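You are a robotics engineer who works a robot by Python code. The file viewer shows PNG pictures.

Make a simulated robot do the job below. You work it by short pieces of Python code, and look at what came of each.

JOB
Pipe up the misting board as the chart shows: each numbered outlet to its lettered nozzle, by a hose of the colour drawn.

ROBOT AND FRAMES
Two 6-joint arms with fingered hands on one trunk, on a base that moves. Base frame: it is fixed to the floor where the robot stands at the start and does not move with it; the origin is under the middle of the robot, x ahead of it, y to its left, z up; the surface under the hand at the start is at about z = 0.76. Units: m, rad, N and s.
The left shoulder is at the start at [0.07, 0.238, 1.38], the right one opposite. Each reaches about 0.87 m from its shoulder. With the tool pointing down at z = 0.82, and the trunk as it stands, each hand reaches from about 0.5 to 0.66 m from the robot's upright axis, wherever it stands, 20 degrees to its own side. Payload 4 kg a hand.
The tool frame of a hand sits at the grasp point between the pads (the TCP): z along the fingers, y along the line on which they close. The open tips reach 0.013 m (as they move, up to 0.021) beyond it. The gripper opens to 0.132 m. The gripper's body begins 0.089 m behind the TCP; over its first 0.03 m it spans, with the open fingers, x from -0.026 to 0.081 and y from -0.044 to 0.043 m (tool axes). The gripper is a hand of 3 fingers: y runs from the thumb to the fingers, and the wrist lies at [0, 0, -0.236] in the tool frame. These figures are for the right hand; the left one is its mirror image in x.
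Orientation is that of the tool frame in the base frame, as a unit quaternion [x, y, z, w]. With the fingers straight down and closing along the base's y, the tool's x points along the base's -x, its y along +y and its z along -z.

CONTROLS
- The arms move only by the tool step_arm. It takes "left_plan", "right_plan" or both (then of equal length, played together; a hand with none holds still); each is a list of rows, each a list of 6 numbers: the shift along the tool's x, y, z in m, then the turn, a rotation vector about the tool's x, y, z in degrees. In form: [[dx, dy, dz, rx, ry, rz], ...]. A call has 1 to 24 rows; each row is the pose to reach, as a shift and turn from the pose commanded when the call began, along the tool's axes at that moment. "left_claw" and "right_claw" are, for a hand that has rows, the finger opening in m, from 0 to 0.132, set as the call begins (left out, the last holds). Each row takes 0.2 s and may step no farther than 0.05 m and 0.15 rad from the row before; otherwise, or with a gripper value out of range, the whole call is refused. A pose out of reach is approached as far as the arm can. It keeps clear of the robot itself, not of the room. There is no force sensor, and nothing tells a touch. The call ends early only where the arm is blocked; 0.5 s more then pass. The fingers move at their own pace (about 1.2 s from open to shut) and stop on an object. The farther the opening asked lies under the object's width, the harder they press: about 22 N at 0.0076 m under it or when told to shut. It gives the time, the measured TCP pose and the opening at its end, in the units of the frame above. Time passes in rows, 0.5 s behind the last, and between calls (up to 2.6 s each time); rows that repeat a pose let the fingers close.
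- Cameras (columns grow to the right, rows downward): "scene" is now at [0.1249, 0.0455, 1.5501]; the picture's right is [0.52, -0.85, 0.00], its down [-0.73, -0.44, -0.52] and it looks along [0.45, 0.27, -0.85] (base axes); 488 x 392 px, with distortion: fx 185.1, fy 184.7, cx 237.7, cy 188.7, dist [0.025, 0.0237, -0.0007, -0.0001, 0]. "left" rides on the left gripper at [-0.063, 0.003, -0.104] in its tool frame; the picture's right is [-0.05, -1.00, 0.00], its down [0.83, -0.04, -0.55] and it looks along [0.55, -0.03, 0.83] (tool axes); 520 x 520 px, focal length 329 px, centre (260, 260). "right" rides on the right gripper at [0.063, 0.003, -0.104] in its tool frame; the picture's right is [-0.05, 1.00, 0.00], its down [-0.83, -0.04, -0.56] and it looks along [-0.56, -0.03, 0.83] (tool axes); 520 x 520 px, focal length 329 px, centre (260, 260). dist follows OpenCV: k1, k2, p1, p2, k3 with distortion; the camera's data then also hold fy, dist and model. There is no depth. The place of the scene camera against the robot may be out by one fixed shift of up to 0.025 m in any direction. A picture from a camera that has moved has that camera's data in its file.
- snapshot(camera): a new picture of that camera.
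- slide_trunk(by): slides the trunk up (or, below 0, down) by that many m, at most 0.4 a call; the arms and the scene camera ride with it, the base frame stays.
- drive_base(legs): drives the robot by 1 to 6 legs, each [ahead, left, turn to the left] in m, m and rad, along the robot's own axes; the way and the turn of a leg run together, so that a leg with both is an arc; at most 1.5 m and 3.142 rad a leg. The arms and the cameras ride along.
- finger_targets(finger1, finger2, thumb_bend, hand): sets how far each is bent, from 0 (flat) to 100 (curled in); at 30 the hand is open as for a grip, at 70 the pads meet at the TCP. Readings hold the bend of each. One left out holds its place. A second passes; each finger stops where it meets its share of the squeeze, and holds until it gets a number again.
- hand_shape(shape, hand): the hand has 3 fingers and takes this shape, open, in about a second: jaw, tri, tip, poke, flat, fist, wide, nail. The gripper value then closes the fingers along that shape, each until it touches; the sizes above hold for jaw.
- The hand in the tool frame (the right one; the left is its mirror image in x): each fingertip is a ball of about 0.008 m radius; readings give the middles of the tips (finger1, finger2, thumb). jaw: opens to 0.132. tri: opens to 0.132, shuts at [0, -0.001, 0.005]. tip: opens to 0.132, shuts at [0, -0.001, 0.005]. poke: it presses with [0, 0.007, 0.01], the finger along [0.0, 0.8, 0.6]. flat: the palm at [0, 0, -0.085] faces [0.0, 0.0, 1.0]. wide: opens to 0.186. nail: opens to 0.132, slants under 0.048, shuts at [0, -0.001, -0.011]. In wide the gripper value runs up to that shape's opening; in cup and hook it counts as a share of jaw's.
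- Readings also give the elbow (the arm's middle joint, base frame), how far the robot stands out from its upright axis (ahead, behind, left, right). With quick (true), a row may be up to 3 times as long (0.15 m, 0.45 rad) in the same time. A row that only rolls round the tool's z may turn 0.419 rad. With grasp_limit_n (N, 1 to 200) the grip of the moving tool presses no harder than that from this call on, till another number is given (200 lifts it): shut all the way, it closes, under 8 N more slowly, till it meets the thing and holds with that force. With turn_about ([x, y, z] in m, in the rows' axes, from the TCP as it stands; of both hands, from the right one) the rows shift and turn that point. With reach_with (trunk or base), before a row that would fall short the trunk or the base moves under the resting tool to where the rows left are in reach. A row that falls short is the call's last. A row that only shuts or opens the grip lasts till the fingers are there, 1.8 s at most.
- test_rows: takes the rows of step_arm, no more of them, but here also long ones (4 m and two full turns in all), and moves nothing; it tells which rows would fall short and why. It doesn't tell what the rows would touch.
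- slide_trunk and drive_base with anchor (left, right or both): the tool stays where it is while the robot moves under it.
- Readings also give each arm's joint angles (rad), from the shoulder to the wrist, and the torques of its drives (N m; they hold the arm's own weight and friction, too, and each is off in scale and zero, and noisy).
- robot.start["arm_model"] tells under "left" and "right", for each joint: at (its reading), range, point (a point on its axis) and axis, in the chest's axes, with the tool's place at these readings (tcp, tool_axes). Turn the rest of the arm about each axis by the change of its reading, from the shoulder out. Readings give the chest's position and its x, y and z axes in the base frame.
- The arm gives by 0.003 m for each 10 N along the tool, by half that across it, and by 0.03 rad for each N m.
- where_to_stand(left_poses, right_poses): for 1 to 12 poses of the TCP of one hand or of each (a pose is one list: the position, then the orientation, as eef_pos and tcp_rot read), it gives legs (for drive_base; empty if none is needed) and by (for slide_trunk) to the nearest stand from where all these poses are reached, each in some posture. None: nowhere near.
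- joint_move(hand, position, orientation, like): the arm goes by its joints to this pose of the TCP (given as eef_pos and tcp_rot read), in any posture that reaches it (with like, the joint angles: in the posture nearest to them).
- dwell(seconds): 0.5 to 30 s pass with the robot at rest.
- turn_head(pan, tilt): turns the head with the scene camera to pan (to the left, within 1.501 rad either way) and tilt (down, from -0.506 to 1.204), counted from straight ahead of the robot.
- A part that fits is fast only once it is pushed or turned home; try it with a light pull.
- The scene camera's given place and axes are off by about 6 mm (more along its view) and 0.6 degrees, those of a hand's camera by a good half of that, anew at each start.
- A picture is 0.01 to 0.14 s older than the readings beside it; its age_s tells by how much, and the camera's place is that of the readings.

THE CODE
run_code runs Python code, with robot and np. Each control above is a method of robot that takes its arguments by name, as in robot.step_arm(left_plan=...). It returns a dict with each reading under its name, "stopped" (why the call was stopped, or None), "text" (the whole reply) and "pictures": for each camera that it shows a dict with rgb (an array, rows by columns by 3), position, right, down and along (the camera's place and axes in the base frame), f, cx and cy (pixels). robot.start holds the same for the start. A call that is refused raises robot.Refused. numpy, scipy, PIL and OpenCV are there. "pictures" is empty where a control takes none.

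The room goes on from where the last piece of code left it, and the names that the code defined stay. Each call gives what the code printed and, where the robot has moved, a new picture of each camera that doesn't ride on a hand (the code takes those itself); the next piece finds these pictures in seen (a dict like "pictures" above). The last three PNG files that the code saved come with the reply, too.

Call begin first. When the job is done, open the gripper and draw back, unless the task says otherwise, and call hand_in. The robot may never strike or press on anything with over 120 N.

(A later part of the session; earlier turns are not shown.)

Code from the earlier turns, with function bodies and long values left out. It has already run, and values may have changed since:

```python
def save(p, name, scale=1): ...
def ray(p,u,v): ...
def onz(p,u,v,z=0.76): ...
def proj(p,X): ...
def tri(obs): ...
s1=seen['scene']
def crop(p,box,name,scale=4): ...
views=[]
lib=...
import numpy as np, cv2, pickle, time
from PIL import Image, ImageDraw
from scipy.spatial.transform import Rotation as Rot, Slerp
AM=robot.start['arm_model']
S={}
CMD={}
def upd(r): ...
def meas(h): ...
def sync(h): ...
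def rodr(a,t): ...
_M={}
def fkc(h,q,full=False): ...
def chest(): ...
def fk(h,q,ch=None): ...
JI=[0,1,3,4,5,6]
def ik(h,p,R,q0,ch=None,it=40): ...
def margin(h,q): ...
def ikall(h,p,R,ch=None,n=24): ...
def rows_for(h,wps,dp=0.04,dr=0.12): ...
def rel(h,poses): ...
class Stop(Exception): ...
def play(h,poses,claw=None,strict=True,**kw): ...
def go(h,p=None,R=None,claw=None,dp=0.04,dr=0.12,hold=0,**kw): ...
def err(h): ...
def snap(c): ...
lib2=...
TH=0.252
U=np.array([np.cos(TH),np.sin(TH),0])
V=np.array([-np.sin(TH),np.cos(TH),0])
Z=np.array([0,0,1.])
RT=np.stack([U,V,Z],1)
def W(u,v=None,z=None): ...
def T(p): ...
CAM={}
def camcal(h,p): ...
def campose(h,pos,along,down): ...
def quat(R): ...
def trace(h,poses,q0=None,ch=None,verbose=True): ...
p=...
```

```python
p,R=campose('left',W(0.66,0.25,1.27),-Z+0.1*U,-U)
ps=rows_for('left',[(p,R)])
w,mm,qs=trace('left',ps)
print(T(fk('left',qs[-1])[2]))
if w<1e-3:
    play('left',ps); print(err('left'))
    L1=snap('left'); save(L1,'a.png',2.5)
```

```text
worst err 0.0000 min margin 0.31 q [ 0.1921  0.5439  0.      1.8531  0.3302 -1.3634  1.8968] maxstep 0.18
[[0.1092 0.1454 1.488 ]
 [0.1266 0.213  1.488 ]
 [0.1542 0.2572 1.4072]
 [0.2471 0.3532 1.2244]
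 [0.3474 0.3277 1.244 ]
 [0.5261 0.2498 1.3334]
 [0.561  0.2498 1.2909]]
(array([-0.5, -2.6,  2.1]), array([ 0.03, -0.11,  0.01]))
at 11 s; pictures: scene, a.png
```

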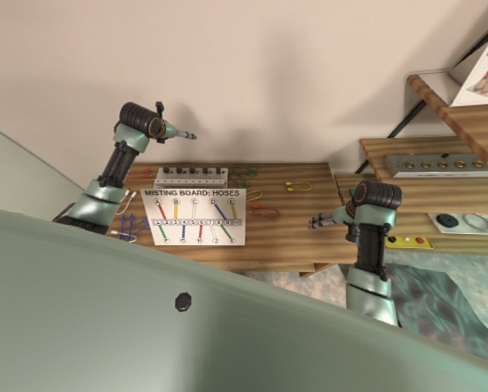

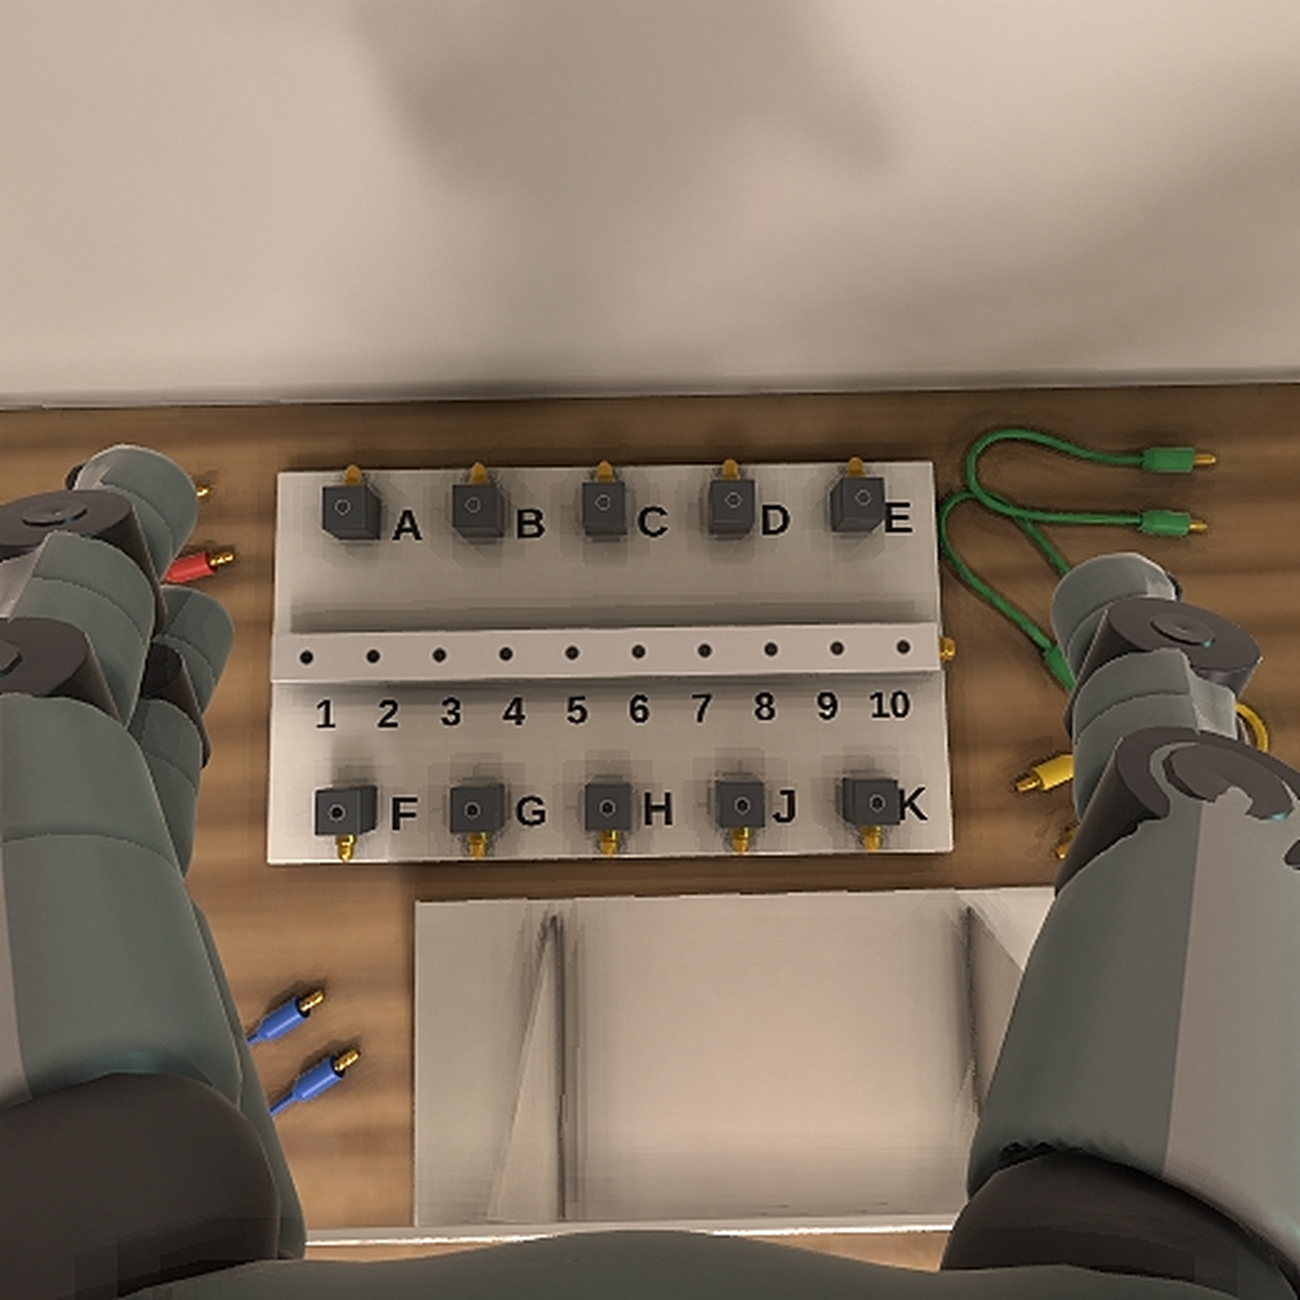

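```python
ims=[]
for sh in ['jaw','tri','tip','nail']:
    r=upd(robot.hand_shape(shape=sh,hand='right'))
    for w in [0.04,0.016,0.0]:
        r=go('right',claw=w,hold=3)
        print(sh,w,S['right_width'],S['right_bend'],S['right_fingertips'])
        if w==0.016: ims.append(snap('right')['rgb'])
Image.fromarray(np.vstack([np.hstack(ims[:2]),np.hstack(ims[2:])])).save('a.png')
print(r['text'])
```

```text
jaw 0.04 0.0392 [58.0, 58.0, 58.0] [[0.012, 0.0284, 0.0045], [-0.0113, 0.0285, 0.0053], [0.0003, -0.0293, 0.0038]]
jaw 0.016 0.0159 [66.0, 66.0, 65.0] [[0.0114, 0.0143, 0.005], [-0.0125, 0.0152, 0.0052], [-0.0009, -0.0167, 0.0035]]
jaw 0.0 0.0 [73.0, 73.0, 72.0] [[0.0122, 0.002, 0.0035], [-0.0115, 0.0014, 0.0032], [0.0001, -0.0011, 0.0019]]
tri 0.04 0.0401 [58.0, 58.0, 58.0] [[0.0125, 0.0279, 0.0054], [-0.0115, 0.0283, 0.0053], [-0.0008, -0.0286, 0.0042]]
tri 0.016 0.0167 [65.0, 65.0, 65.0] [[0.0122, 0.0151, 0.0048], [-0.0113, 0.015, 0.0049], [0.0005, -0.0168, 0.0035]]
tri 0.0 0.0 [73.0, 73.0, 72.0] [[0.0122, 0.0019, 0.0027], [-0.0119, 0.0019, 0.003], [-0.0002, -0.0021, 0.002]]
tip 0.04 0.0385 [58.0, 58.0, 58.0] [[0.0127, 0.0267, 0.0047], [-0.012, 0.0274, 0.0047], [0.0003, -0.029, 0.0033]]
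tip 0.016 0.0152 [66.0, 66.0, 66.0] [[0.0123, 0.0151, 0.005], [-0.013, 0.0149, 0.0049], [0.0, -0.0173, 0.0039]]
tip 0.0 0.0001 [72.0, 72.0, 70.0] [[0.0113, 0.003, 0.0044], [-0.0111, 0.003, 0.0038], [0.0003, -0.0002, 0.0014]]
nail 0.04 0.0401 [62.0, 62.0, 45.0] [[0.0117, 0.0286, -0.0115], [-0.0118, 0.0286, -0.012], [-0.0003, -0.0288, -0.011]]
nail 0.016 0.0169 [71.0, 71.0, 55.0] [[0.0118, 0.0147, -0.0107], [-0.0119, 0.0164, -0.0109], [-0.0002, -0.0171, -0.0125]]
nail 0.0 0.0001 [78.0, 78.0, 88.0] [[0.0113, 0.0025, -0.0115], [-0.0122, 0.002, -0.0118], [0.0004, -0.0027, -0.0144]]
t: 41.2
left_eef_pos: [0.5918, 0.4083, 1.1528]
left_tcp_rot: [-0.093, 0.937, 0.052, 0.334]
left_width: 0.132
left_shape: jaw
left_bend: [30.0, 30.0, 30.0]
left_fingertips: [[-0.0117, 0.0744, 0.0045], [0.0114, 0.0737, 0.0046], [-0.0001, -0.0747, 0.0037]]
left_joint angles: [0.18, 0.55, 0.0, 1.876, 0.328, -1.372, 1.909]
left_joint torques: [10.09, 6.42, -0.5, 5.27, -0.02, 0.52, -0.13]
left_elbow: [0.1503, 0.4051, 1.2231]
right_eef_pos: [0.4325, -0.2366, 1.0125]
right_tcp_rot: [0.0, 1.0, -0.001, -0.001]
right_width: 0.0001
right_shape: nail
right_bend: [78.0, 78.0, 88.0]
right_fingertips: [[0.0113, 0.0025, -0.0115], [-0.0122, 0.002, -0.0118], [0.0004, -0.0027, -0.0144]]
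right_joint angles: [0.072, 0.0, 0.0, 1.847, 0.0, -1.916, -1.571]
right_joint torques: [10.73, -0.29, 0.32, 6.46, -0.2, 0.05, 0.02]
right_elbow: [0.1194, -0.2362, 1.1711]
right joints allow a turn about the tool's z of: [4.538, -1.396]
trunk travel left (down, up): [-0.935, 0.005]
robot x, y, heading: [0.0008, 0.0006, 0.0]
stands out: [0.623, 0.235, 0.495, 0.299]
chest position: [0.0027, 0.0011, 1.4891]
chest axes: [[1.0, 0.0, -0.0021], [0.0, 1.0, -0.0006], [0.0021, 0.0006, 1.0]]
head pan, tilt: [0.26, 1.0]
at 41 s; pictures: scene, a.png
```

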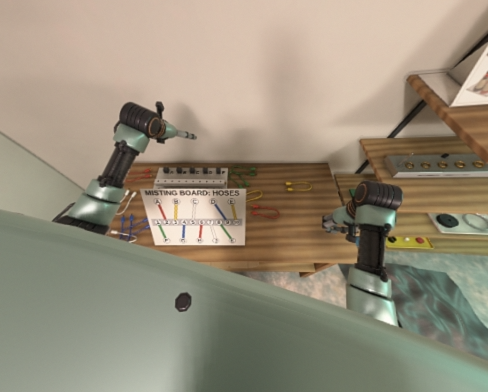

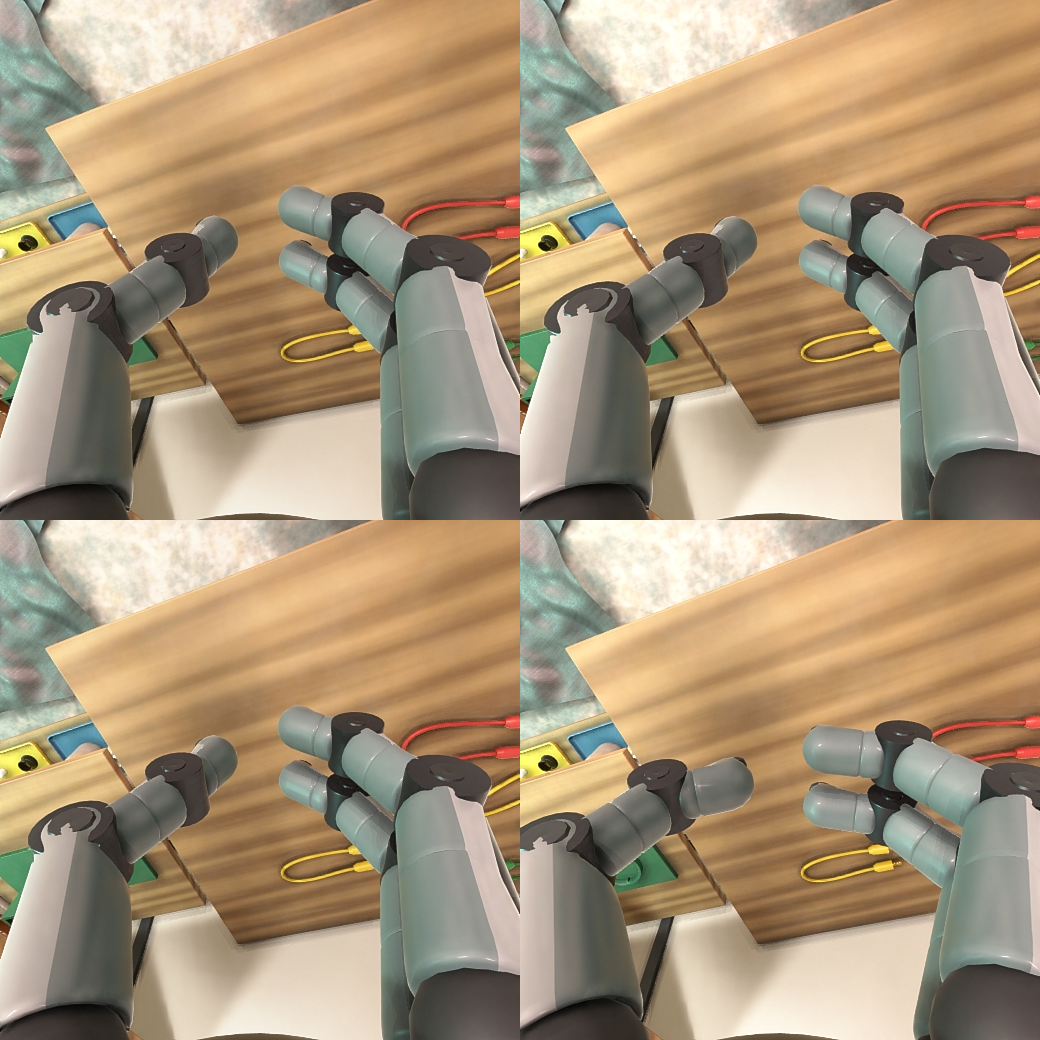

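```python
upd(robot.hand_shape(shape='jaw',hand='right'))
upd(robot.hand_shape(shape='wide',hand='left'))
def look(h,pos,along,down,check=True):
    p,R=campose(h,W(pos),W(along),W(down))
    ps=rows_for(h,[(p,R)]); w,mm,qs=trace(h,ps,verbose=False)
    if w>1e-3 or mm<0.02: print('not reachable',w,mm,qs[-1]); return None
    play(h,ps+[ps[-1]]); return snap(h)
L2=look('left',(0.62,0.52,1.27),(0.1,0.1,-1),(-1,0,0))
L3=look('left',(0.45,0.55,1.27),(0.1,0.0,-1),(-1,0,0))
L4=look('left',(0.62,0.10,1.27),(0.15,-0.1,-1),(-1,0.3,0))
for n,p in zip('abc',[L2,L3,L4]):
    if p: save(p,n+'.png',2)
```

```text
not reachable 0.10689676573183916 0.6122027817400633 [-0.5397  1.6357  0.      1.5841  1.2858 -0.4027  1.9384]
not reachable 0.3221531336988796 0.38472297075363615 [-0.7672  1.5823  0.      1.9294  1.2864 -0.4139  2.0816]
at 47 s; pictures: scene, c.png
```

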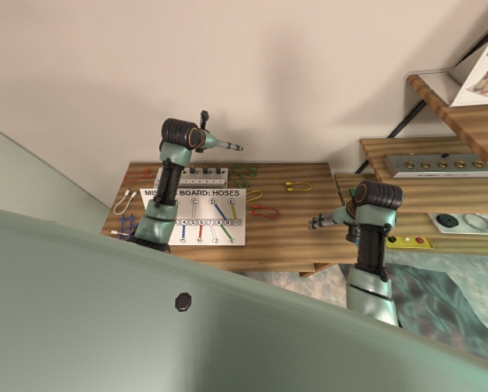

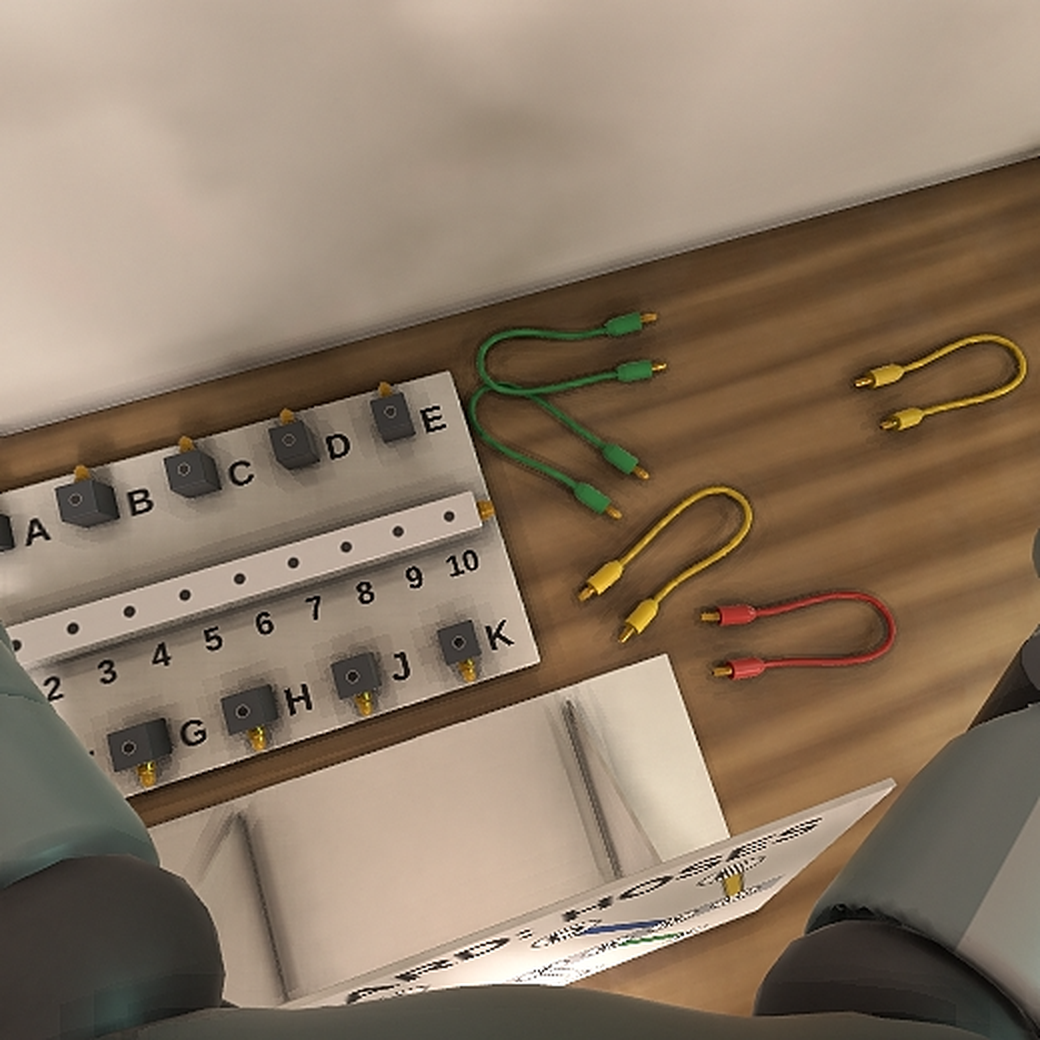

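```python
print(tri([(L4,892/2,781/2),(s1,20+932/4,180+237/4),(views[2],618/2.5,430/2.5),(views[1],276/2.5,718/2.5)]))
print(T(tri([(L4,892/2,781/2),(s1,20+932/4,180+237/4),(views[2],618/2.5,430/2.5),(views[1],276/2.5,718/2.5)])[0]))
for n,a,b in [('E',(863,498),(390,411)),('B',(473,505),(75,499)),('10',(903,647),(449,516)),('3',(439,655),(73,628)),('K',(877,803),(458,642)),('G',(472,810),(128,747)),('cornerBR',(932,462),(448,372)),('cornerFR',(952,850),(540,660))]:
    X,e=tri([(L1,a[0]/2.5,a[1]/2.5),(L4,b[0]/2,b[1]/2)]); print(n,T(X),e)
print(T(meas('left')[0]),T(meas('right')[0]))
r=upd(robot.drive_base(legs=[[-0.3,0,0],[0,0,TH]])); print(r['stopped'],S['robot x, y, heading']); sync('left');sync('right')
r=upd(robot.turn_head(pan=0,tilt=0.75)); s2=snap('scene'); save(s2,'a.png',2.5)
```

```text
(array([0.5235, 0.0989, 1.0378]), [array([ 17.1, -11.1]), array([-1.8,  0.6]), array([-1.8,  1. ]), array([0.2, 0.2])])
[ 0.5317 -0.0348  1.0378]
E [0.7942 0.1251 0.7994] [array([ 0.1, -0.2]), array([-0. ,  0.2])]
B [0.7895 0.354  0.8016] [array([ 0. , -0.1]), array([-0. ,  0.1])]
10 [0.7061 0.1041 0.7984] [array([ 0. , -0.1]), array([-0.,  0.])]
3 [0.7014 0.3724 0.7992] [array([-0. ,  0.1]), array([-0. , -0.1])]
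K [0.6172 0.122  0.7999] [array([ 0. , -0.1]), array([-0.,  0.])]
G [0.6132 0.3512 0.8008] [array([-0.,  0.]), array([-0. , -0.1])]
cornerBR [0.8253 0.0737 0.7698] [array([-0. ,  0.1]), array([-0. , -0.1])]
cornerFR [0.5864 0.0678 0.7643] [array([ 0.1, -0.3]), array([-0. ,  0.2])]
[0.6403 0.0882 1.155 ] [ 0.36   -0.3371  1.0127]
None [-0.3006, 0.0025, 0.244]
at 51 s; pictures: scene, a.png
```

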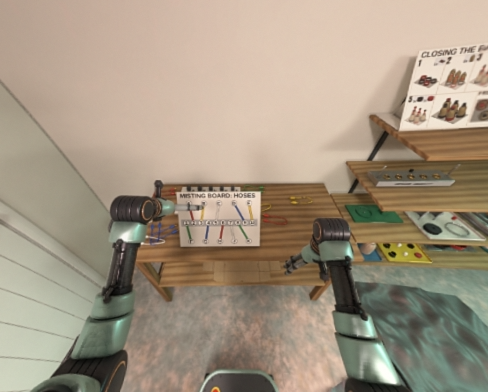

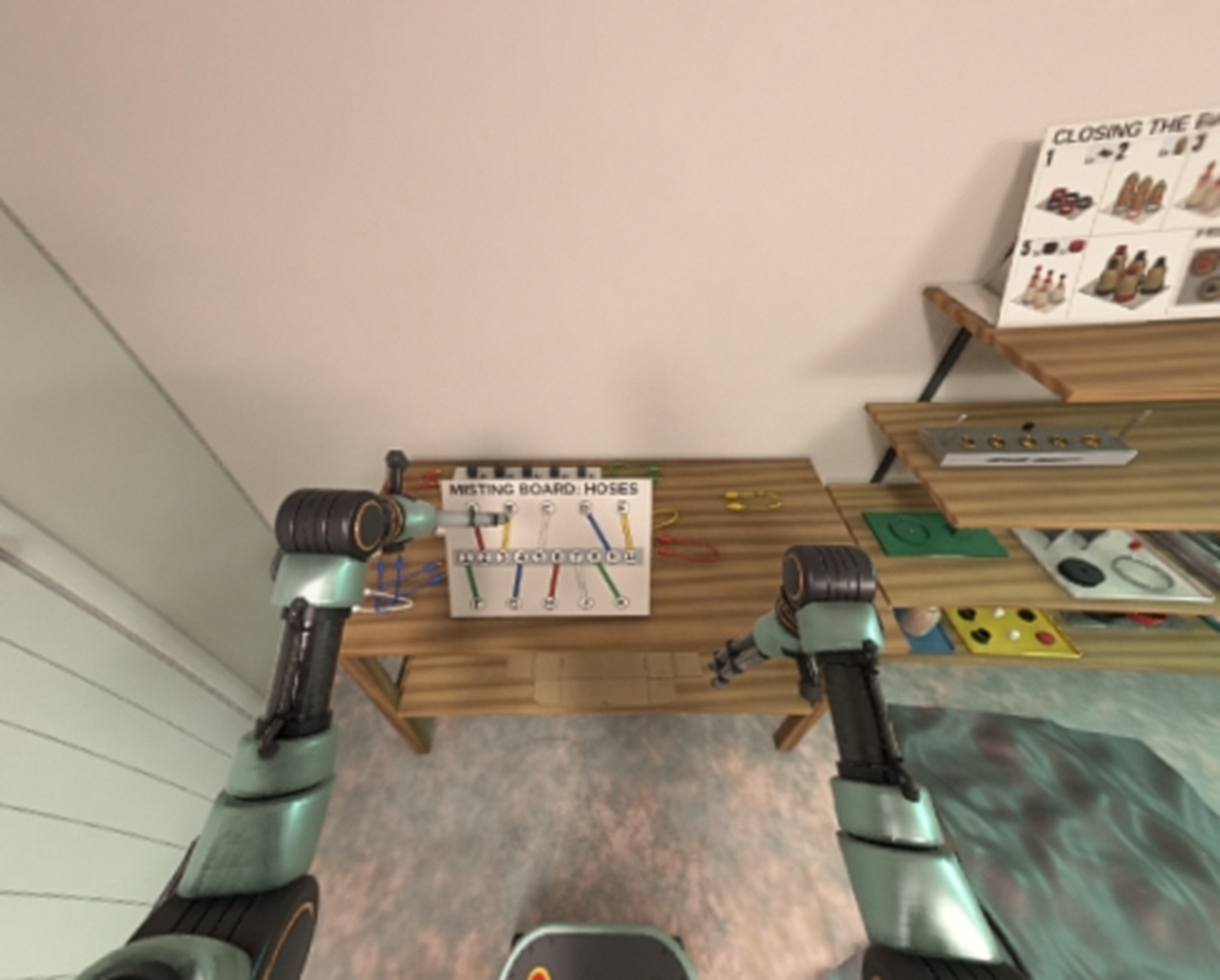

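```python
def onu(p,u_,v_,uu):
    o,d=ray(p,u_,v_); o=T(o);d=T(d); return o+d*(uu-o[0])/d[0]
print('leg feet',T(onz(s2,420/2.5,755/2.5,0)),T(onz(s2,780/2.5,752/2.5,0)))
print('shelf corner',[ (T(x[0]),x[1]) for x in [tri([(s2,400/2.5,716/2.5),(s1,20+380/4,180+694/4)])]])
print('shelf at u=.35',onu(s2,550/2.5,714/2.5,0.35))
print('left wall foot',T(onz(views[0],245/2.5,805/2.5,0)),T(onz(views[0],0,955/2.5,0)),T(onz(views[0],348/2.5,745/2.5,0)))
print('right shelves',[ (T(x[0]),x[1]) for x in [tri([(s2,953/2.5,527/2.5),(views[1],640/2.5,500/2.5),(views[2],1047/2.5,497/2.5)]),tri([(s2,1066/2.5,400/2.5),(views[1],657/2.5,357/2.5)])]])
print('table FR',T(onz(s2,895/2.5,652/2.5)),'chart TR',[ (T(x[0]),x[1]) for x in [tri([(s2,652/2.5,479/2.5),(s1,20+932/4,180+237/4),(views[2],618/2.5,430/2.5),(views[1],276/2.5,718/2.5)])]])
print(T(onz(L4,892/2,781/2,1.04)),T(onz(L4,892/2,781/2,1.06)),T(onz(L4,667/2,655/2,0.765)),T(onz(L1,415/2.5,900/2.5,0.765)))
p,R=meas('right')
# roll right hand so the camera looks to the left (toward the base)
R1=Rot.from_rotvec(Z*np.radians(115)).as_matrix()@R
ps=rows_for('right',[(p,R1)]); w,mm,qs=trace('right',ps)
if w<1e-3:
    play('right',ps,claw=0.132); Rb=snap('right'); save(Rb,'a.png',2)
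```

```text
leg feet [0.3447 0.6272 0.    ] [ 0.3491 -0.5211  0.    ]
shelf corner [(array([0.3319, 0.5868, 0.3705]), [array([-0.4, -0.3]), array([0.5, 0.5])])]
shelf at u=.35 [0.35   0.1951 0.3116]
left wall foot [-0.3525  1.1655  0.    ] [-0.7614  1.1725 -0.    ] [-0.0888  1.16    0.    ]
right shelves [(array([ 0.4826, -0.6489,  0.9558]), [array([ 0.3, -0.4]), array([0.7, 0.3]), array([-1.3, -0.4])]), (array([ 0.4809, -0.6506,  1.2585]), [array([ 0.3, -0.2]), array([-0.1,  0.3])])]
table FR [ 0.3141 -0.5387  0.76  ] chart TR [(array([ 0.5185, -0.0393,  1.0581]), [array([-0.3, -0.5]), array([-0.1,  0.5]), array([-0.2,  0.5]), array([ 0.9, -1. ])])]
[ 0.5292 -0.019   1.04  ] [ 0.5367 -0.0087  1.06  ] [ 0.5625 -0.0268  0.765 ] [0.5566 0.3922 0.765 ]
worst err 0.1736 min margin 0.00 q [ 0.0747 -0.0028  0.      1.8439 -0.0048 -1.9159 -3.002 ] maxstep 0.12
at 51 s; pictures: none, as the robot has not moved
```

```python
p,R=CMD['right']
wps=[(p,Rot.from_rotvec(Z*np.radians(a)).as_matrix()@R) for a in (-80,-160,-215)]
ps=rows_for('right',wps,dr=0.14); w,mm,qs=trace('right',ps)
if w<1e-3:
    play('right',ps,claw=0.132); Rb=snap('right'); save(Rb,'a.png',2)
print(T([*S['robot x, y, heading'][:2],0]))
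```

```text
worst err 0.0000 min margin 0.09 q [ 0.0733 -0.0038  0.      1.8462 -0.0047 -1.9163  2.179 ] maxstep 0.14
[-0.2905  0.0774  0.    ]
at 58 s; pictures: scene, a.png
```

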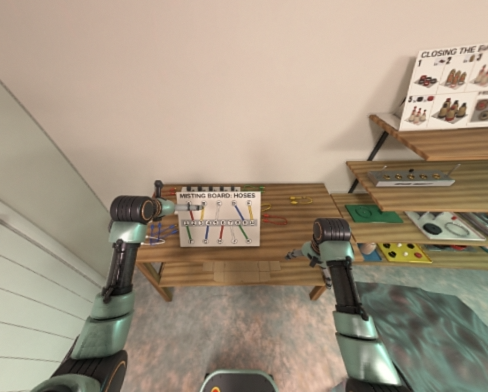

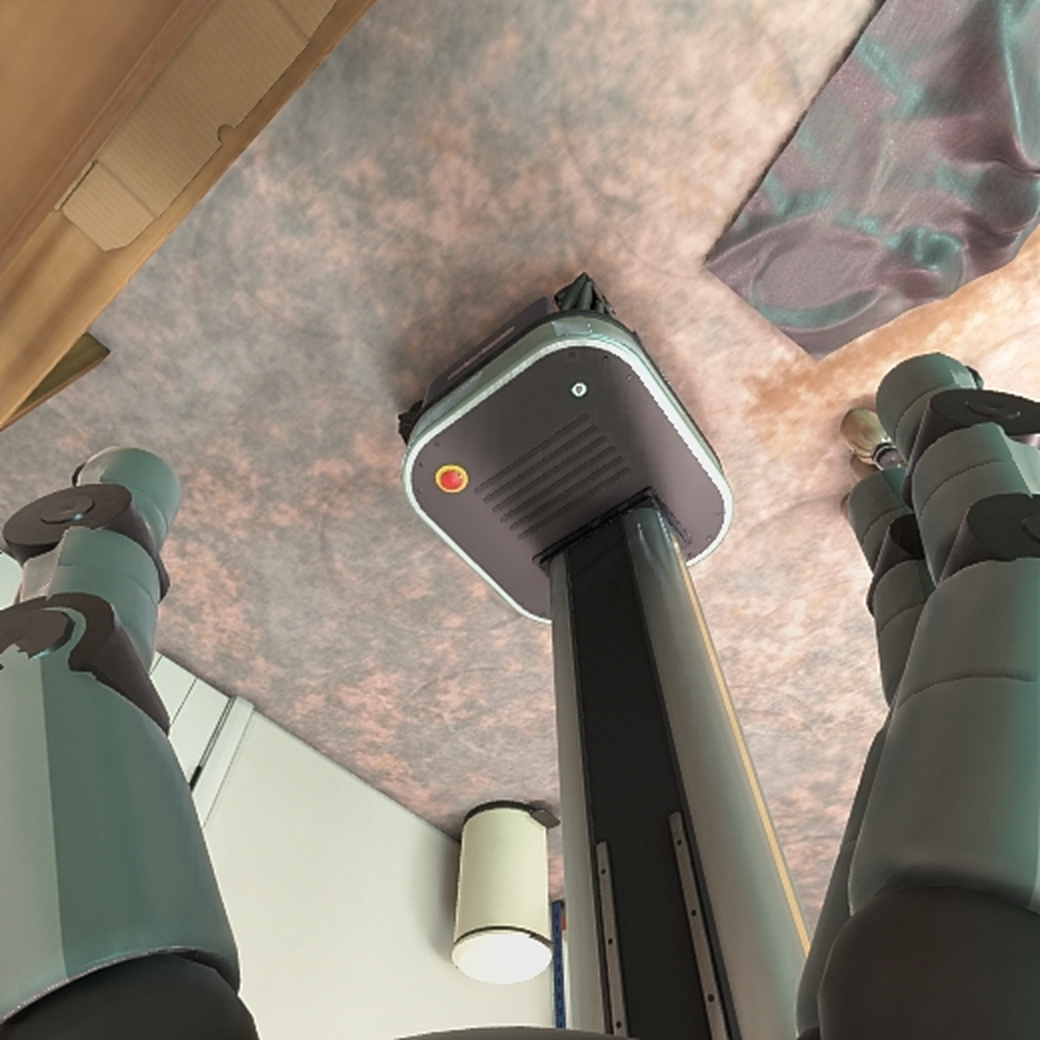

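```python
upd(robot.slide_trunk(by=-0.35)) if False else None
p,R=CMD['right']
ps=rows_for('right',[(p-0.17*Z+0.0*U,R)]); w,mm,qs=trace('right',ps)
if w<1e-3:
    play('right',ps+ps[-1:]); Rb2=snap('right'); save(Rb2,'a.png',2)
```

```text
worst err 0.0000 min margin 0.20 q [ 0.0837 -0.0023  0.      1.2907 -0.0031 -1.3712  2.1812] maxstep 0.14
at 60 s; pictures: scene, a.png
```

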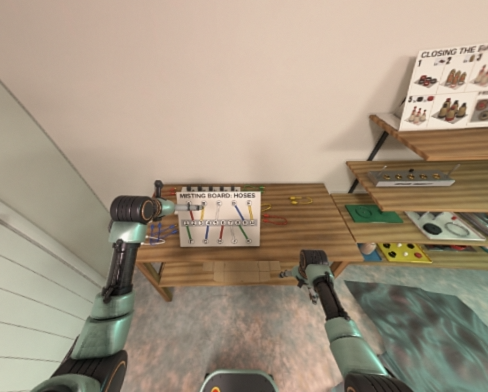

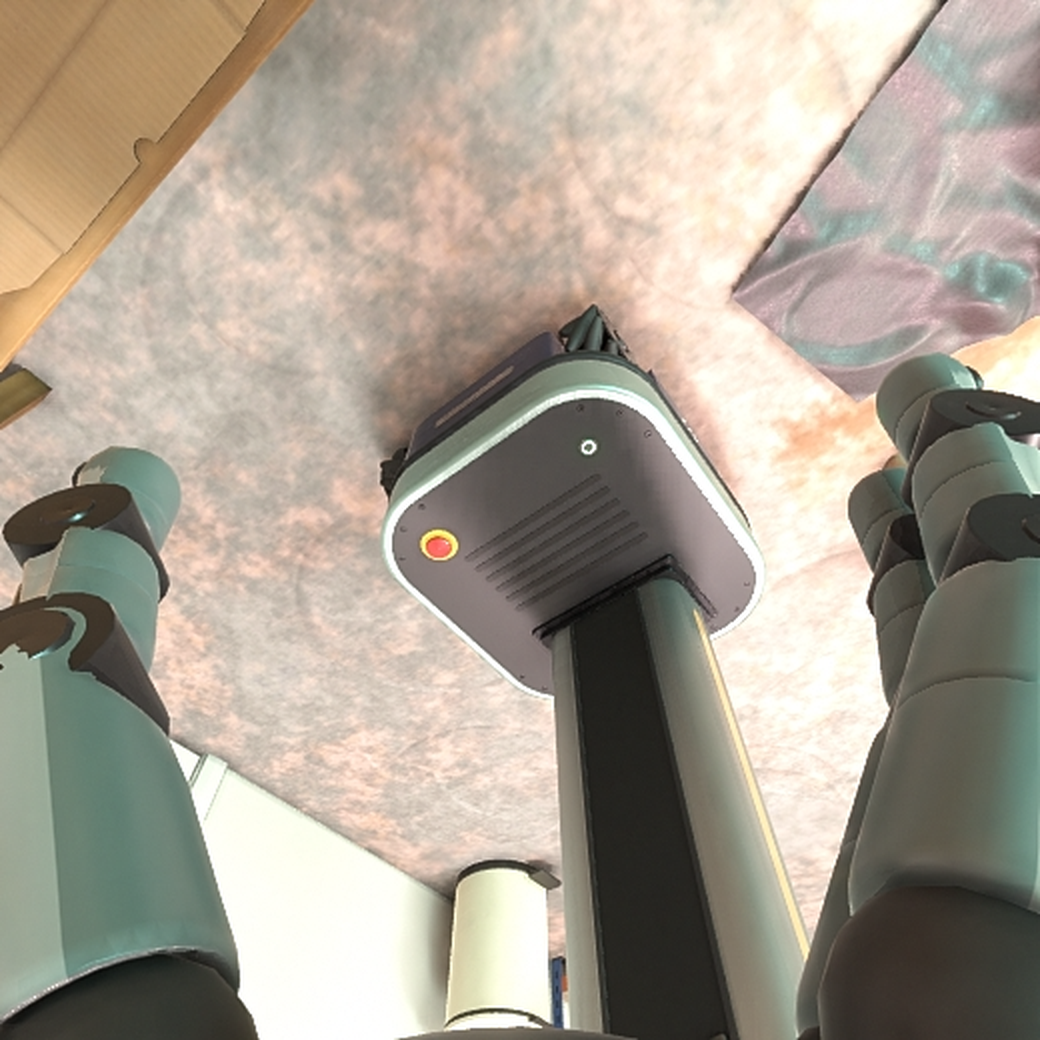

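```python
b=T([*S['robot x, y, heading'][:2],0])
for n,a,c in [('estop',(452,479),(438,546)),('btn',(579,389),(588,447)),('colR',(650,488),(668,555)),('colL',(535,560),(534,633)),('notch',(224,133),(143,150)),('wheel',(585,272),(594,305)),('leg',(109,352),(51,390))]:
    X,e=tri([(Rb,a[0]/2,a[1]/2),(Rb2,c[0]/2,c[1]/2)]); print(n,T(X),T(X)-b,e)
print(tri([(Rb2,438/2,546/2),(s2,540/2.5,976/2.5)]))
for z in (0.25,0.3,0.35):
    print(z,T(onz(Rb2,200/2,145/2,z)),T(onz(Rb,250/2,148/2,z)),'base front',T(onz(Rb2,480/2,440/2,z))-b,T(onz(s2,600/2.5,925/2.5,z))-b)
```

```text
estop [-0.1343  0.1807  0.2722] [0.1562 0.1033 0.2722] [array([-0.5, -0.1]), array([0.6, 0.1])]
btn [-0.1377 -0.0483  0.2656] [ 0.1528 -0.1257  0.2656] [array([-0.4,  0.1]), array([ 0.4, -0.1])]
colR [-0.3457 -0.0363  0.2449] [-0.0553 -0.1137  0.2449] [array([-0.5,  0.1]), array([ 0.6, -0.2])]
colL [-0.335   0.1797  0.2638] [-0.0446  0.1023  0.2638] [array([-0.6, -0. ]), array([ 0.7, -0. ])]
notch [0.3332 0.0511 0.3719] [ 0.6237 -0.0263  0.3719] [array([0.1, 0.4]), array([-0.2, -0.5])]
wheel [-0.0609 -0.1297  0.0802] [ 0.2296 -0.2071  0.0802] [array([-0.4,  0.1]), array([ 0.5, -0.1])]
leg [0.3194 0.593  0.0181] [0.6099 0.5156 0.0181] [array([0., 0.]), array([-0., -0.])]
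(array([-0.1585,  0.1412,  0.2919]), [array([-3.3, -0.2]), array([1. , 1.9])])
0.25 [0.3329 0.0608 0.25  ] [0.3297 0.0814 0.25  ] base front [ 0.2316 -0.0259  0.25  ] [ 0.2451 -0.0158  0.25  ]
0.3 [0.3226 0.0417 0.3   ] [0.3215 0.0648 0.3   ] base front [ 0.2495 -0.0444  0.3   ] [ 0.2421 -0.0153  0.3   ]
0.35 [0.3123 0.0225 0.35  ] [0.3134 0.0482 0.35  ] base front [ 0.2673 -0.0628  0.35  ] [ 0.239  -0.0149  0.35  ]
at 60 s; pictures: none, as the robot has not moved
```

```python
lib3=r'''
TH=0.267
U=np.array([np.cos(TH),np.sin(TH),0]);V=np.array([-np.sin(TH),np.cos(TH),0]);RT=np.stack([U,V,Z],1)
def Rz(a): return Rot.from_rotvec([0,0,np.radians(a)]).as_matrix()
def Ry(a): return Rot.from_rotvec([0,np.radians(a),0]).as_matrix()
def Rx(a): return Rot.from_rotvec([np.radians(a),0,0]).as_matrix()
D0=np.diag([-1.,1,-1])
def Rd(yaw=0,lean=0,ldir=0):
    """tool down, yawed; then fingers swung by lean degrees toward table direction ldir (0=+u, 90=+v)"""
    return RT@Rz(ldir)@Ry(-lean)@Rz(-ldir)@Rz(yaw)@D0
def base():
    x,y,a=S['robot x, y, heading']; t=T([x,y,0]); return np.array([t[0],t[1],a-TH])
def drive_to(u,v,a=0,anchor=None):
    x,y,h=S['robot x, y, heading']; d=W(u,v,0)-[x,y,0]; c,s=np.cos(h),np.sin(h)
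    legs=[]; da=TH+a-h
    if np.linalg.norm(d)>0.004: legs.append([float(c*d[0]+s*d[1]),float(-s*d[0]+c*d[1]),0.])
    if abs(da)>0.012: legs.append([0.,0.,float(da)])
    if not legs: return
    kw={'anchor':anchor} if anchor else {}
    r=upd(robot.drive_base(legs=legs,**kw)); sync('left'); sync('right')
    if r['stopped']: print('DRIVE STOPPED',r['stopped']); raise Stop(r['text'])
def trunk_to(z,anchor=None):
    by=z-S['chest position'][2]
    if abs(by)<0.004: return
    kw={'anchor':anchor} if anchor else {}
    r=upd(robot.slide_trunk(by=float(by),**kw)); sync('left'); sync('right')
    if r['stopped']: print('TRUNK STOPPED',r['stopped'])
def chest_at(u,v,z,a=0): return W(u,v,z),RT@Rz(np.degrees(a))
def spheres(h,q,ch=None,w=0.04):
    p,R,pts=fk(h,q,ch); L=[];sg=1 if h=='right' else -1
    def seg(a,b,r,n,tag):
        for t in np.linspace(0,1,n): L.append((*(a+(b-a)*t),r,tag))
    seg(pts[1],pts[3],0.06,6,0); seg(pts[3],pts[4],0.055,3,1); seg(pts[4],pts[5],0.043,7,1); seg(pts[5],pts[5],0.056,1,2)
    tp=lambda x,y,z:p+R@np.array([sg*x,y,z])
    seg(tp(0,0,-0.2),tp(0,0,-0.14),0.038,3,3)
    seg(tp(0,-0.022,-0.11),tp(0,0.022,-0.11),0.033,2,3)
    seg(tp(0.063,0,-0.112),tp(0.063,0,-0.112),0.024,1,4)
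    ky=0.035+w*0.3
    for x,s in((0.012,1),(-0.012,1),(0,-1)):
        seg(tp(x,s*0.032,-0.085),tp(x,s*ky,-0.04),0.012,3,5); seg(tp(x,s*ky,-0.04),tp(x,s*(w/2+0.008),0.005),0.009,4,6)
    A=np.array(L); A[:,:3]=T(A[:,:3]); return A
def dbox(P,lo,hi):
    d=np.maximum(np.maximum(np.array(lo)-P,P-np.array(hi)),0); return np.linalg.norm(d,axis=1)
CH_B=np.array([0.395,0.76]);CH_T=np.array([0.527,1.04]);CH_V=(-0.04,0.39)
def dchart(P):
    e=CH_T-CH_B; X=P[:,[0,2]]-CH_B; t=np.clip(X@e/(e@e),0,1); d=np.linalg.norm(X-t[:,None]*e,axis=1)
    dv=np.maximum(np.maximum(CH_V[0]-P[:,1],P[:,1]-CH_V[1]),0); d1=np.hypot(d,dv)
    # ribs behind it
    a=np.array([0.555,0.76]);b=np.array([0.49,0.97]);e=b-a;X=P[:,[0,2]]-a;t=np.clip(X@e/(e@e),0,1); d=np.linalg.norm(X-t[:,None]*e,axis=1)
    dv=np.minimum(np.abs(P[:,1]-0.30),np.abs(P[:,1]-0.045))
    return np.minimum(d1,np.hypot(d,dv))
def clear(h,q,ch=None,w=0.04):
    A=spheres(h,q,ch,w); P=A[:,:3]; r=A[:,3]; arm=A[:,4]<=4
    out={'chart':(dchart(P)-r).min(),'wall':(0.905-P[:,0]-r).min(),
         'table':(dbox(P,(0.305,-0.55,0.7),(0.91,0.67,0.76))-r)[arm].min(),
         'board':(dbox(P,(0.585,0.05,0.7),(0.83,0.48,0.80))-r)[arm].min(),
         'shelf':(dbox(P,(0.46,-2,0.7),(0.91,-0.64,1.7))-r).min()}
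    return out
def minclear(h,qs,ch=None,w=0.04):
    best=(9,None)
    for q in qs:
        c=clear(h,q,ch,w); k=min(c,key=c.get)
        if c[k]<best[0]: best=(c[k],k)
    return best
def armgap(ql,qr,ch=None,wl=0.04,wr=0.04):
    A=spheres('left',ql,ch,wl);B=spheres('right',qr,ch,wr)
    return (np.linalg.norm(A[:,None,:3]-B[None,:,:3],axis=2)-A[:,None,3]-B[None,:,3]).min()
OTHER={'left':'right','right':'left'}
def mv(h,wps,claw=None,dp=0.04,dr=0.12,hold=1,minc=0.008,dry=False,gap=0.0,**kw):
    """wps: list of (table-frame position or None, R or None)"""
    out=[];p0,R0=CMD[h]
    for p,R in wps:
        p0=p0 if p is None else W(p); R0=R0 if R is None else R; out.append((p0,R0))
    ps=rows_for(h,out,dp,dr); w,mm,qs=trace(h,ps,verbose=False)
    wd=max(S[h+'_width'],claw or 0); c=minclear(h,qs,w=wd); o=OTHER[h]; qo=S[o+'_joint angles']
    g=min(armgap(*((q,qo,None,wd,S[o+'_width']) if h=='left' else (qo,q,None,S[o+'_width'],wd))) for q in qs[::2]+qs[-1:])
    bad=w>1e-3 or mm<0.01 or c[0]<minc or g<gap
    if bad or dry: print(h,'err %.4f margin %.2f clear %.3f %s armgap %.3f'%(w,mm,c[0],c[1],g),'q',qs[-1].round(2))
    if dry: return not bad
    if bad: raise Stop('plan refused')
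    return play(h,ps+[ps[-1]]*hold,claw,**kw)
def look(h,pos,along,down,dry=False):
    p,R=campose(h,W(pos),W(along),W(down)); r=mv(h,[(T(p),R)],dry=dry)
    return r if dry else snap(h)
def pos(h): return T(meas(h)[0])
'''
open('lib3.py','w').write(lib3); exec(lib3)
print(base(),pos('left'),pos('right'))
b=base()
mv('right',[((b[0]+0.43,b[1]-0.238,1.0),Rd(-140)),(None,Rd(-70)),(None,Rd(0)),((b[0]+0.5,b[1]-0.238,1.15),Rd(0,40,0))])
mv('left',[((b[0]+0.52,b[1]+0.238,1.19),Rd(0,45,0))])
upd(robot.hand_shape(shape='jaw',hand='left'))
drive_to(b[0],-0.08); drive_to(0.15,-0.08); print(base(),pos('left'),pos('right'))
```

```text
[-0.2893  0.0817 -0.023 ] [0.3139 0.3128 1.1532] [ 0.1389 -0.1678  0.8425]
[ 0.1504 -0.0795  0.008 ] [0.6657 0.1752 1.1896] [ 0.6574 -0.2976  1.1476]
at 77 s; pictures: scene
```

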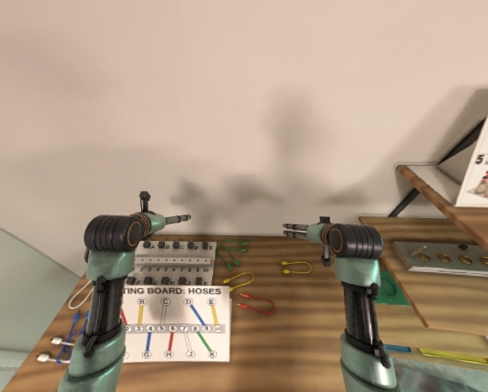

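```python
for n,(a,c) in dict(y1=(885,375),y2=(906,418),yU=(1025,365)).items(): print(n,T(onz(L4,a/2,c/2,0.768)))
mv('right',[(None,Rd(-60,40,0)),(None,Rd(-120,40,0)),(None,Rd(-180,40,0))],dr=0.14)
Y1=look('right',(0.70,-0.29,0.99),(0,0,-1),(-1,0,0))
save(Y1,'a.png',2)
```

```text
y1 [ 0.7233 -0.2871  0.768 ]
y2 [ 0.6836 -0.2896  0.768 ]
yU [ 0.6976 -0.4083  0.768 ]
at 85 s; pictures: scene, a.png
```

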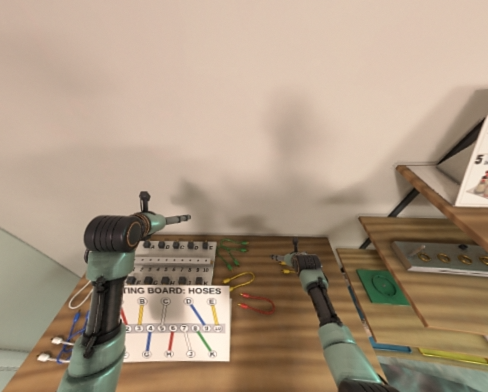

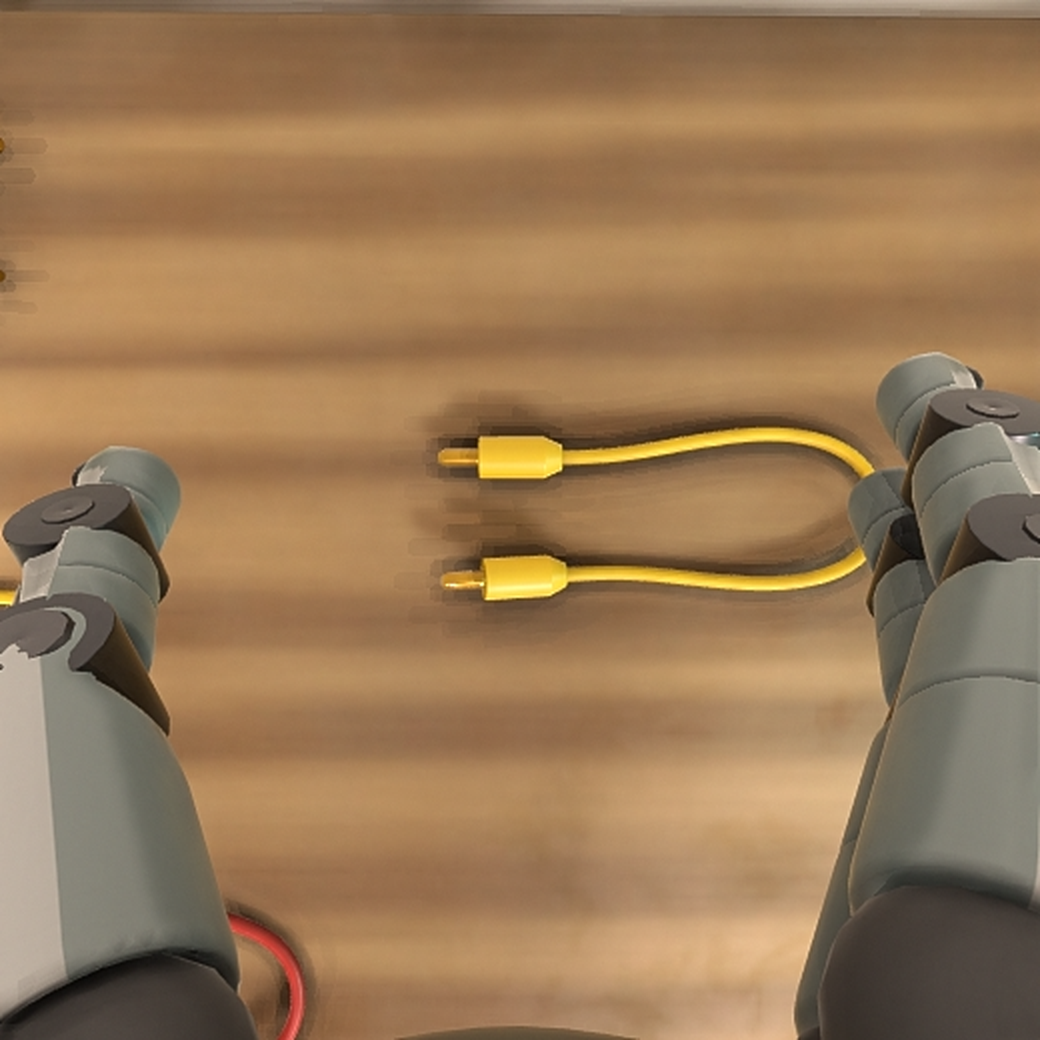

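```python
Y2=look('right',(0.70,-0.285,0.92),(0,0,-1),(-1,0,0))
Y3=look('right',(0.70,-0.20,0.94),(0,-0.5,-1),(-1,0,0),dry=True)
if Y3: Y3=look('right',(0.70,-0.20,0.94),(0,-0.5,-1),(-1,0,0))
def cr(p,X,half=60,scale=6):
    c=proj(p,W(X))[0]; x,y=int(round(c[0])),int(round(c[1]))
    return Image.fromarray(p['rgb']).crop((x-half,y-half,x+half,y+half)).resize((2*half*scale,)*2,Image.BICUBIC),(x-half,y-half)
def sheet(ims,name,cols=None):
    cols=cols or len(ims); w=max(i.width for i in ims);h=max(i.height for i in ims); rows=(len(ims)+cols-1)//cols
    o=Image.new('RGB',(w*cols,h*rows))
    for k,i in enumerate(ims): o.paste(i,((k%cols)*w,(k//cols)*h))
    o.save(name)
a,oa=cr(Y2,(0.703,-0.285,0.767),75,5); b_,ob=cr(Y3,(0.703,-0.285,0.767),75,5); print(oa,ob)
sheet([a,b_],'a.png')
```

```text
right err 0.0000 margin 0.15 clear 0.083 chart armgap 0.272 q [ 0.25 -0.25  0.    0.75 -1.17 -0.68  2.21]
(177, 172) (183, 176)
at 87 s; pictures: scene, a.png
```

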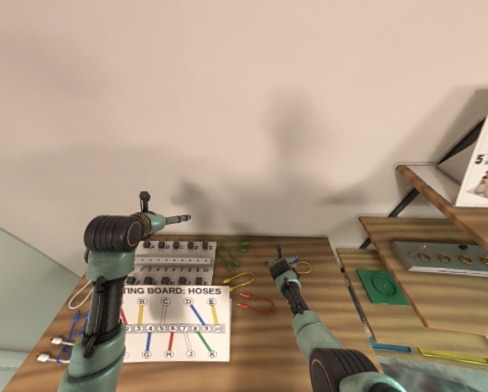

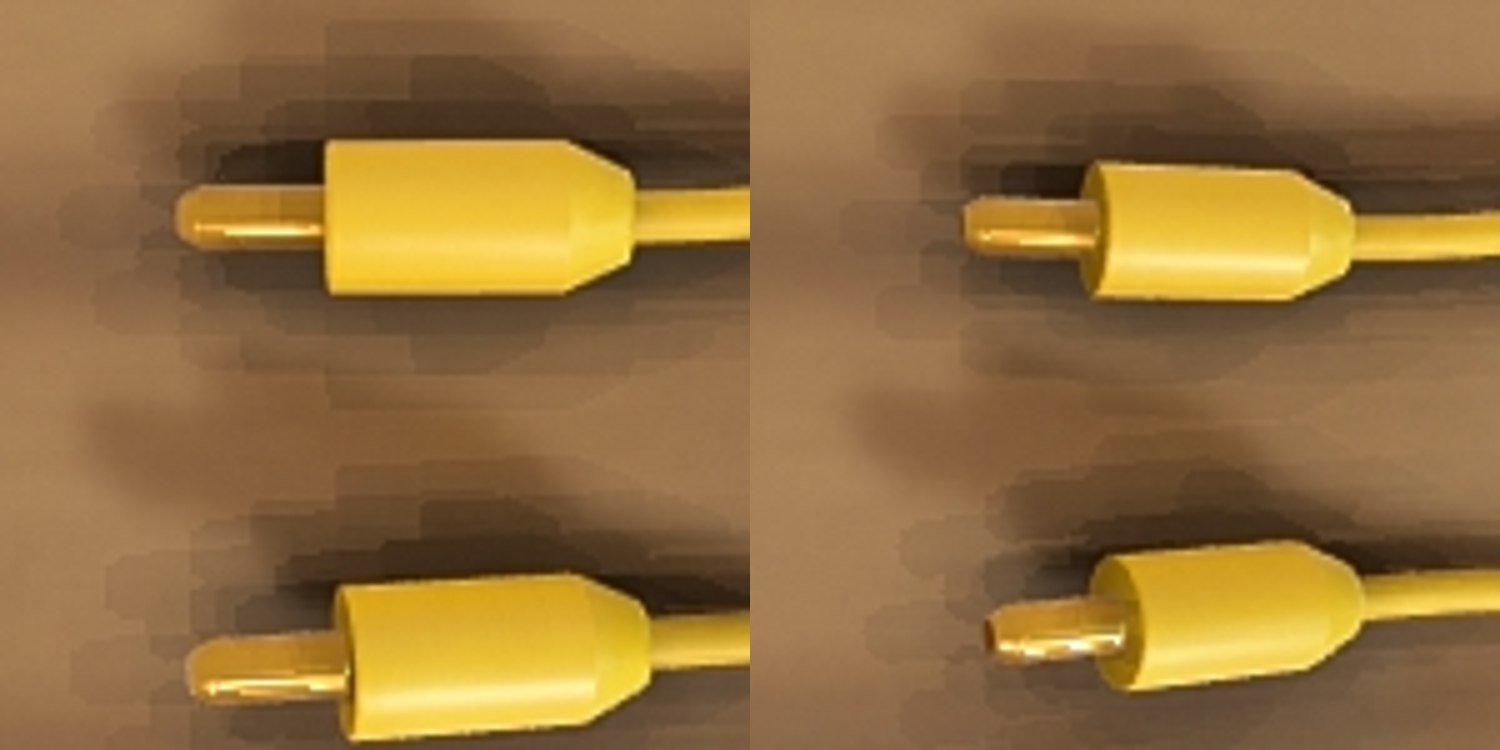

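```python
X,e=tri([(Y2,177+325/5-.5,172+217/5-.5),(Y3,183+(1092-750)/5-.5,176+228/5-.5),(Y1,479/2-.5,457/2-.5)]); print(T(X),e)
X2,e=tri([(Y2,177+635/5-.5,172+217/5-.5),(Y3,183+(1348-750)/5-.5,176+235/5-.5),(Y1,562/2-.5,457/2-.5)]); print(T(X2),e)
print(T(onz(L4,885/2,375/2,0.767)))
for yaw in (-90,-270):
    print(mv('right',[((0.72,-0.29,0.90),Rd(-180,30,0)),((0.722,-0.325,0.85),Rd(yaw)),((0.722,-0.325,0.775),None)],dry=True))
```

```text
[ 0.7185 -0.2806  0.7677] [array([ 1.2, -1.6]), array([-0.2,  0.4]), array([-0.7,  0.8])]
[ 0.7185 -0.3092  0.7681] [array([ 0.8, -1.8]), array([-0.3,  0.6]), array([-0.3,  0.7])]
[ 0.7236 -0.2879  0.767 ]
right err 0.0583 margin 0.09 clear 0.097 wall armgap 0.278 q [ 0.74  0.02  0.    0.13  0.02 -0.85 -0.02]
False
right err 0.0702 margin 0.00 clear 0.099 wall armgap 0.278 q [ 0.74  0.02  0.    0.13  0.01 -0.85  3.  ]
False
at 87 s; pictures: none, as the robot has not moved
```

```python
lib4=r'''
def stand_ok(u,v,z,a=0,verbose=True,order='dt'):
    b=base(); z0=S['chest position'][2]; worst=(9,None)
    a0=np.array([b[0],b[1],z0,b[2]]); a2=np.array([u,v,z,a]); a1=np.array([u,v,z0,a]) if order=='dt' else np.array([b[0],b[1],z,b[2]])
    for s,e in((a0,a1),(a1,a2)):
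        for t in np.linspace(0,1,12):
            x=s+(e-s)*t; ch=chest_at(*x)
            for h in('left','right'):
                c=minclear(h,[S[h+'_joint angles']],ch,S[h+'_width'])
                if c[0]<worst[0]: worst=(c[0],c[1]+' '+h)
    if verbose: print('stand clearance',worst)
    return worst[0]
def stand(u,v,z,a=0,order='dt',minc=0.02):
    assert u<=0.305 and (-0.22<=v<=0.31 or u<0.03), 'base would meet the table'
    if stand_ok(u,v,z,a,False,order)<minc: stand_ok(u,v,z,a,True,order); raise Stop('stand refused')
    if order=='dt': drive_to(u,v,a); trunk_to(z)
    else: trunk_to(z); drive_to(u,v,a)
'''
open('lib4.py','w').write(lib4); exec(lib4)
mv('right',[((0.66,-0.30,1.0),Rd(-180,20,0))])
print(T(fk('left',S['left_joint angles'])[2]))
stand_ok(0.22,-0.08,1.38)
stand(0.22,-0.08,1.39); print(base(),pos('left'),pos('right'))
mv('right',[((0.722,-0.325,0.86),Rd(-90)),((0.722,-0.325,0.775),None)],dry=True)
```

```text
[[0.2184 0.0903 1.4892]
 [0.2179 0.1601 1.4893]
 [0.2162 0.1655 1.3932]
 [0.2421 0.1784 1.1688]
 [0.337  0.1764 1.2145]
 [0.4957 0.1693 1.3587]
 [0.5346 0.1705 1.3199]]
stand clearance (np.float64(0.0818065950192968), 'chart left')
[ 0.2172 -0.0783  0.004 ] [0.7356 0.1743 1.0927] [ 0.7289 -0.3486  0.878 ]
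right err 0.0000 margin 0.32 clear 0.092 table armgap 0.351 q [ 0.3   0.02  0.    1.09  0.02 -1.4  -0.  ]
at 92 s; pictures: scene
```

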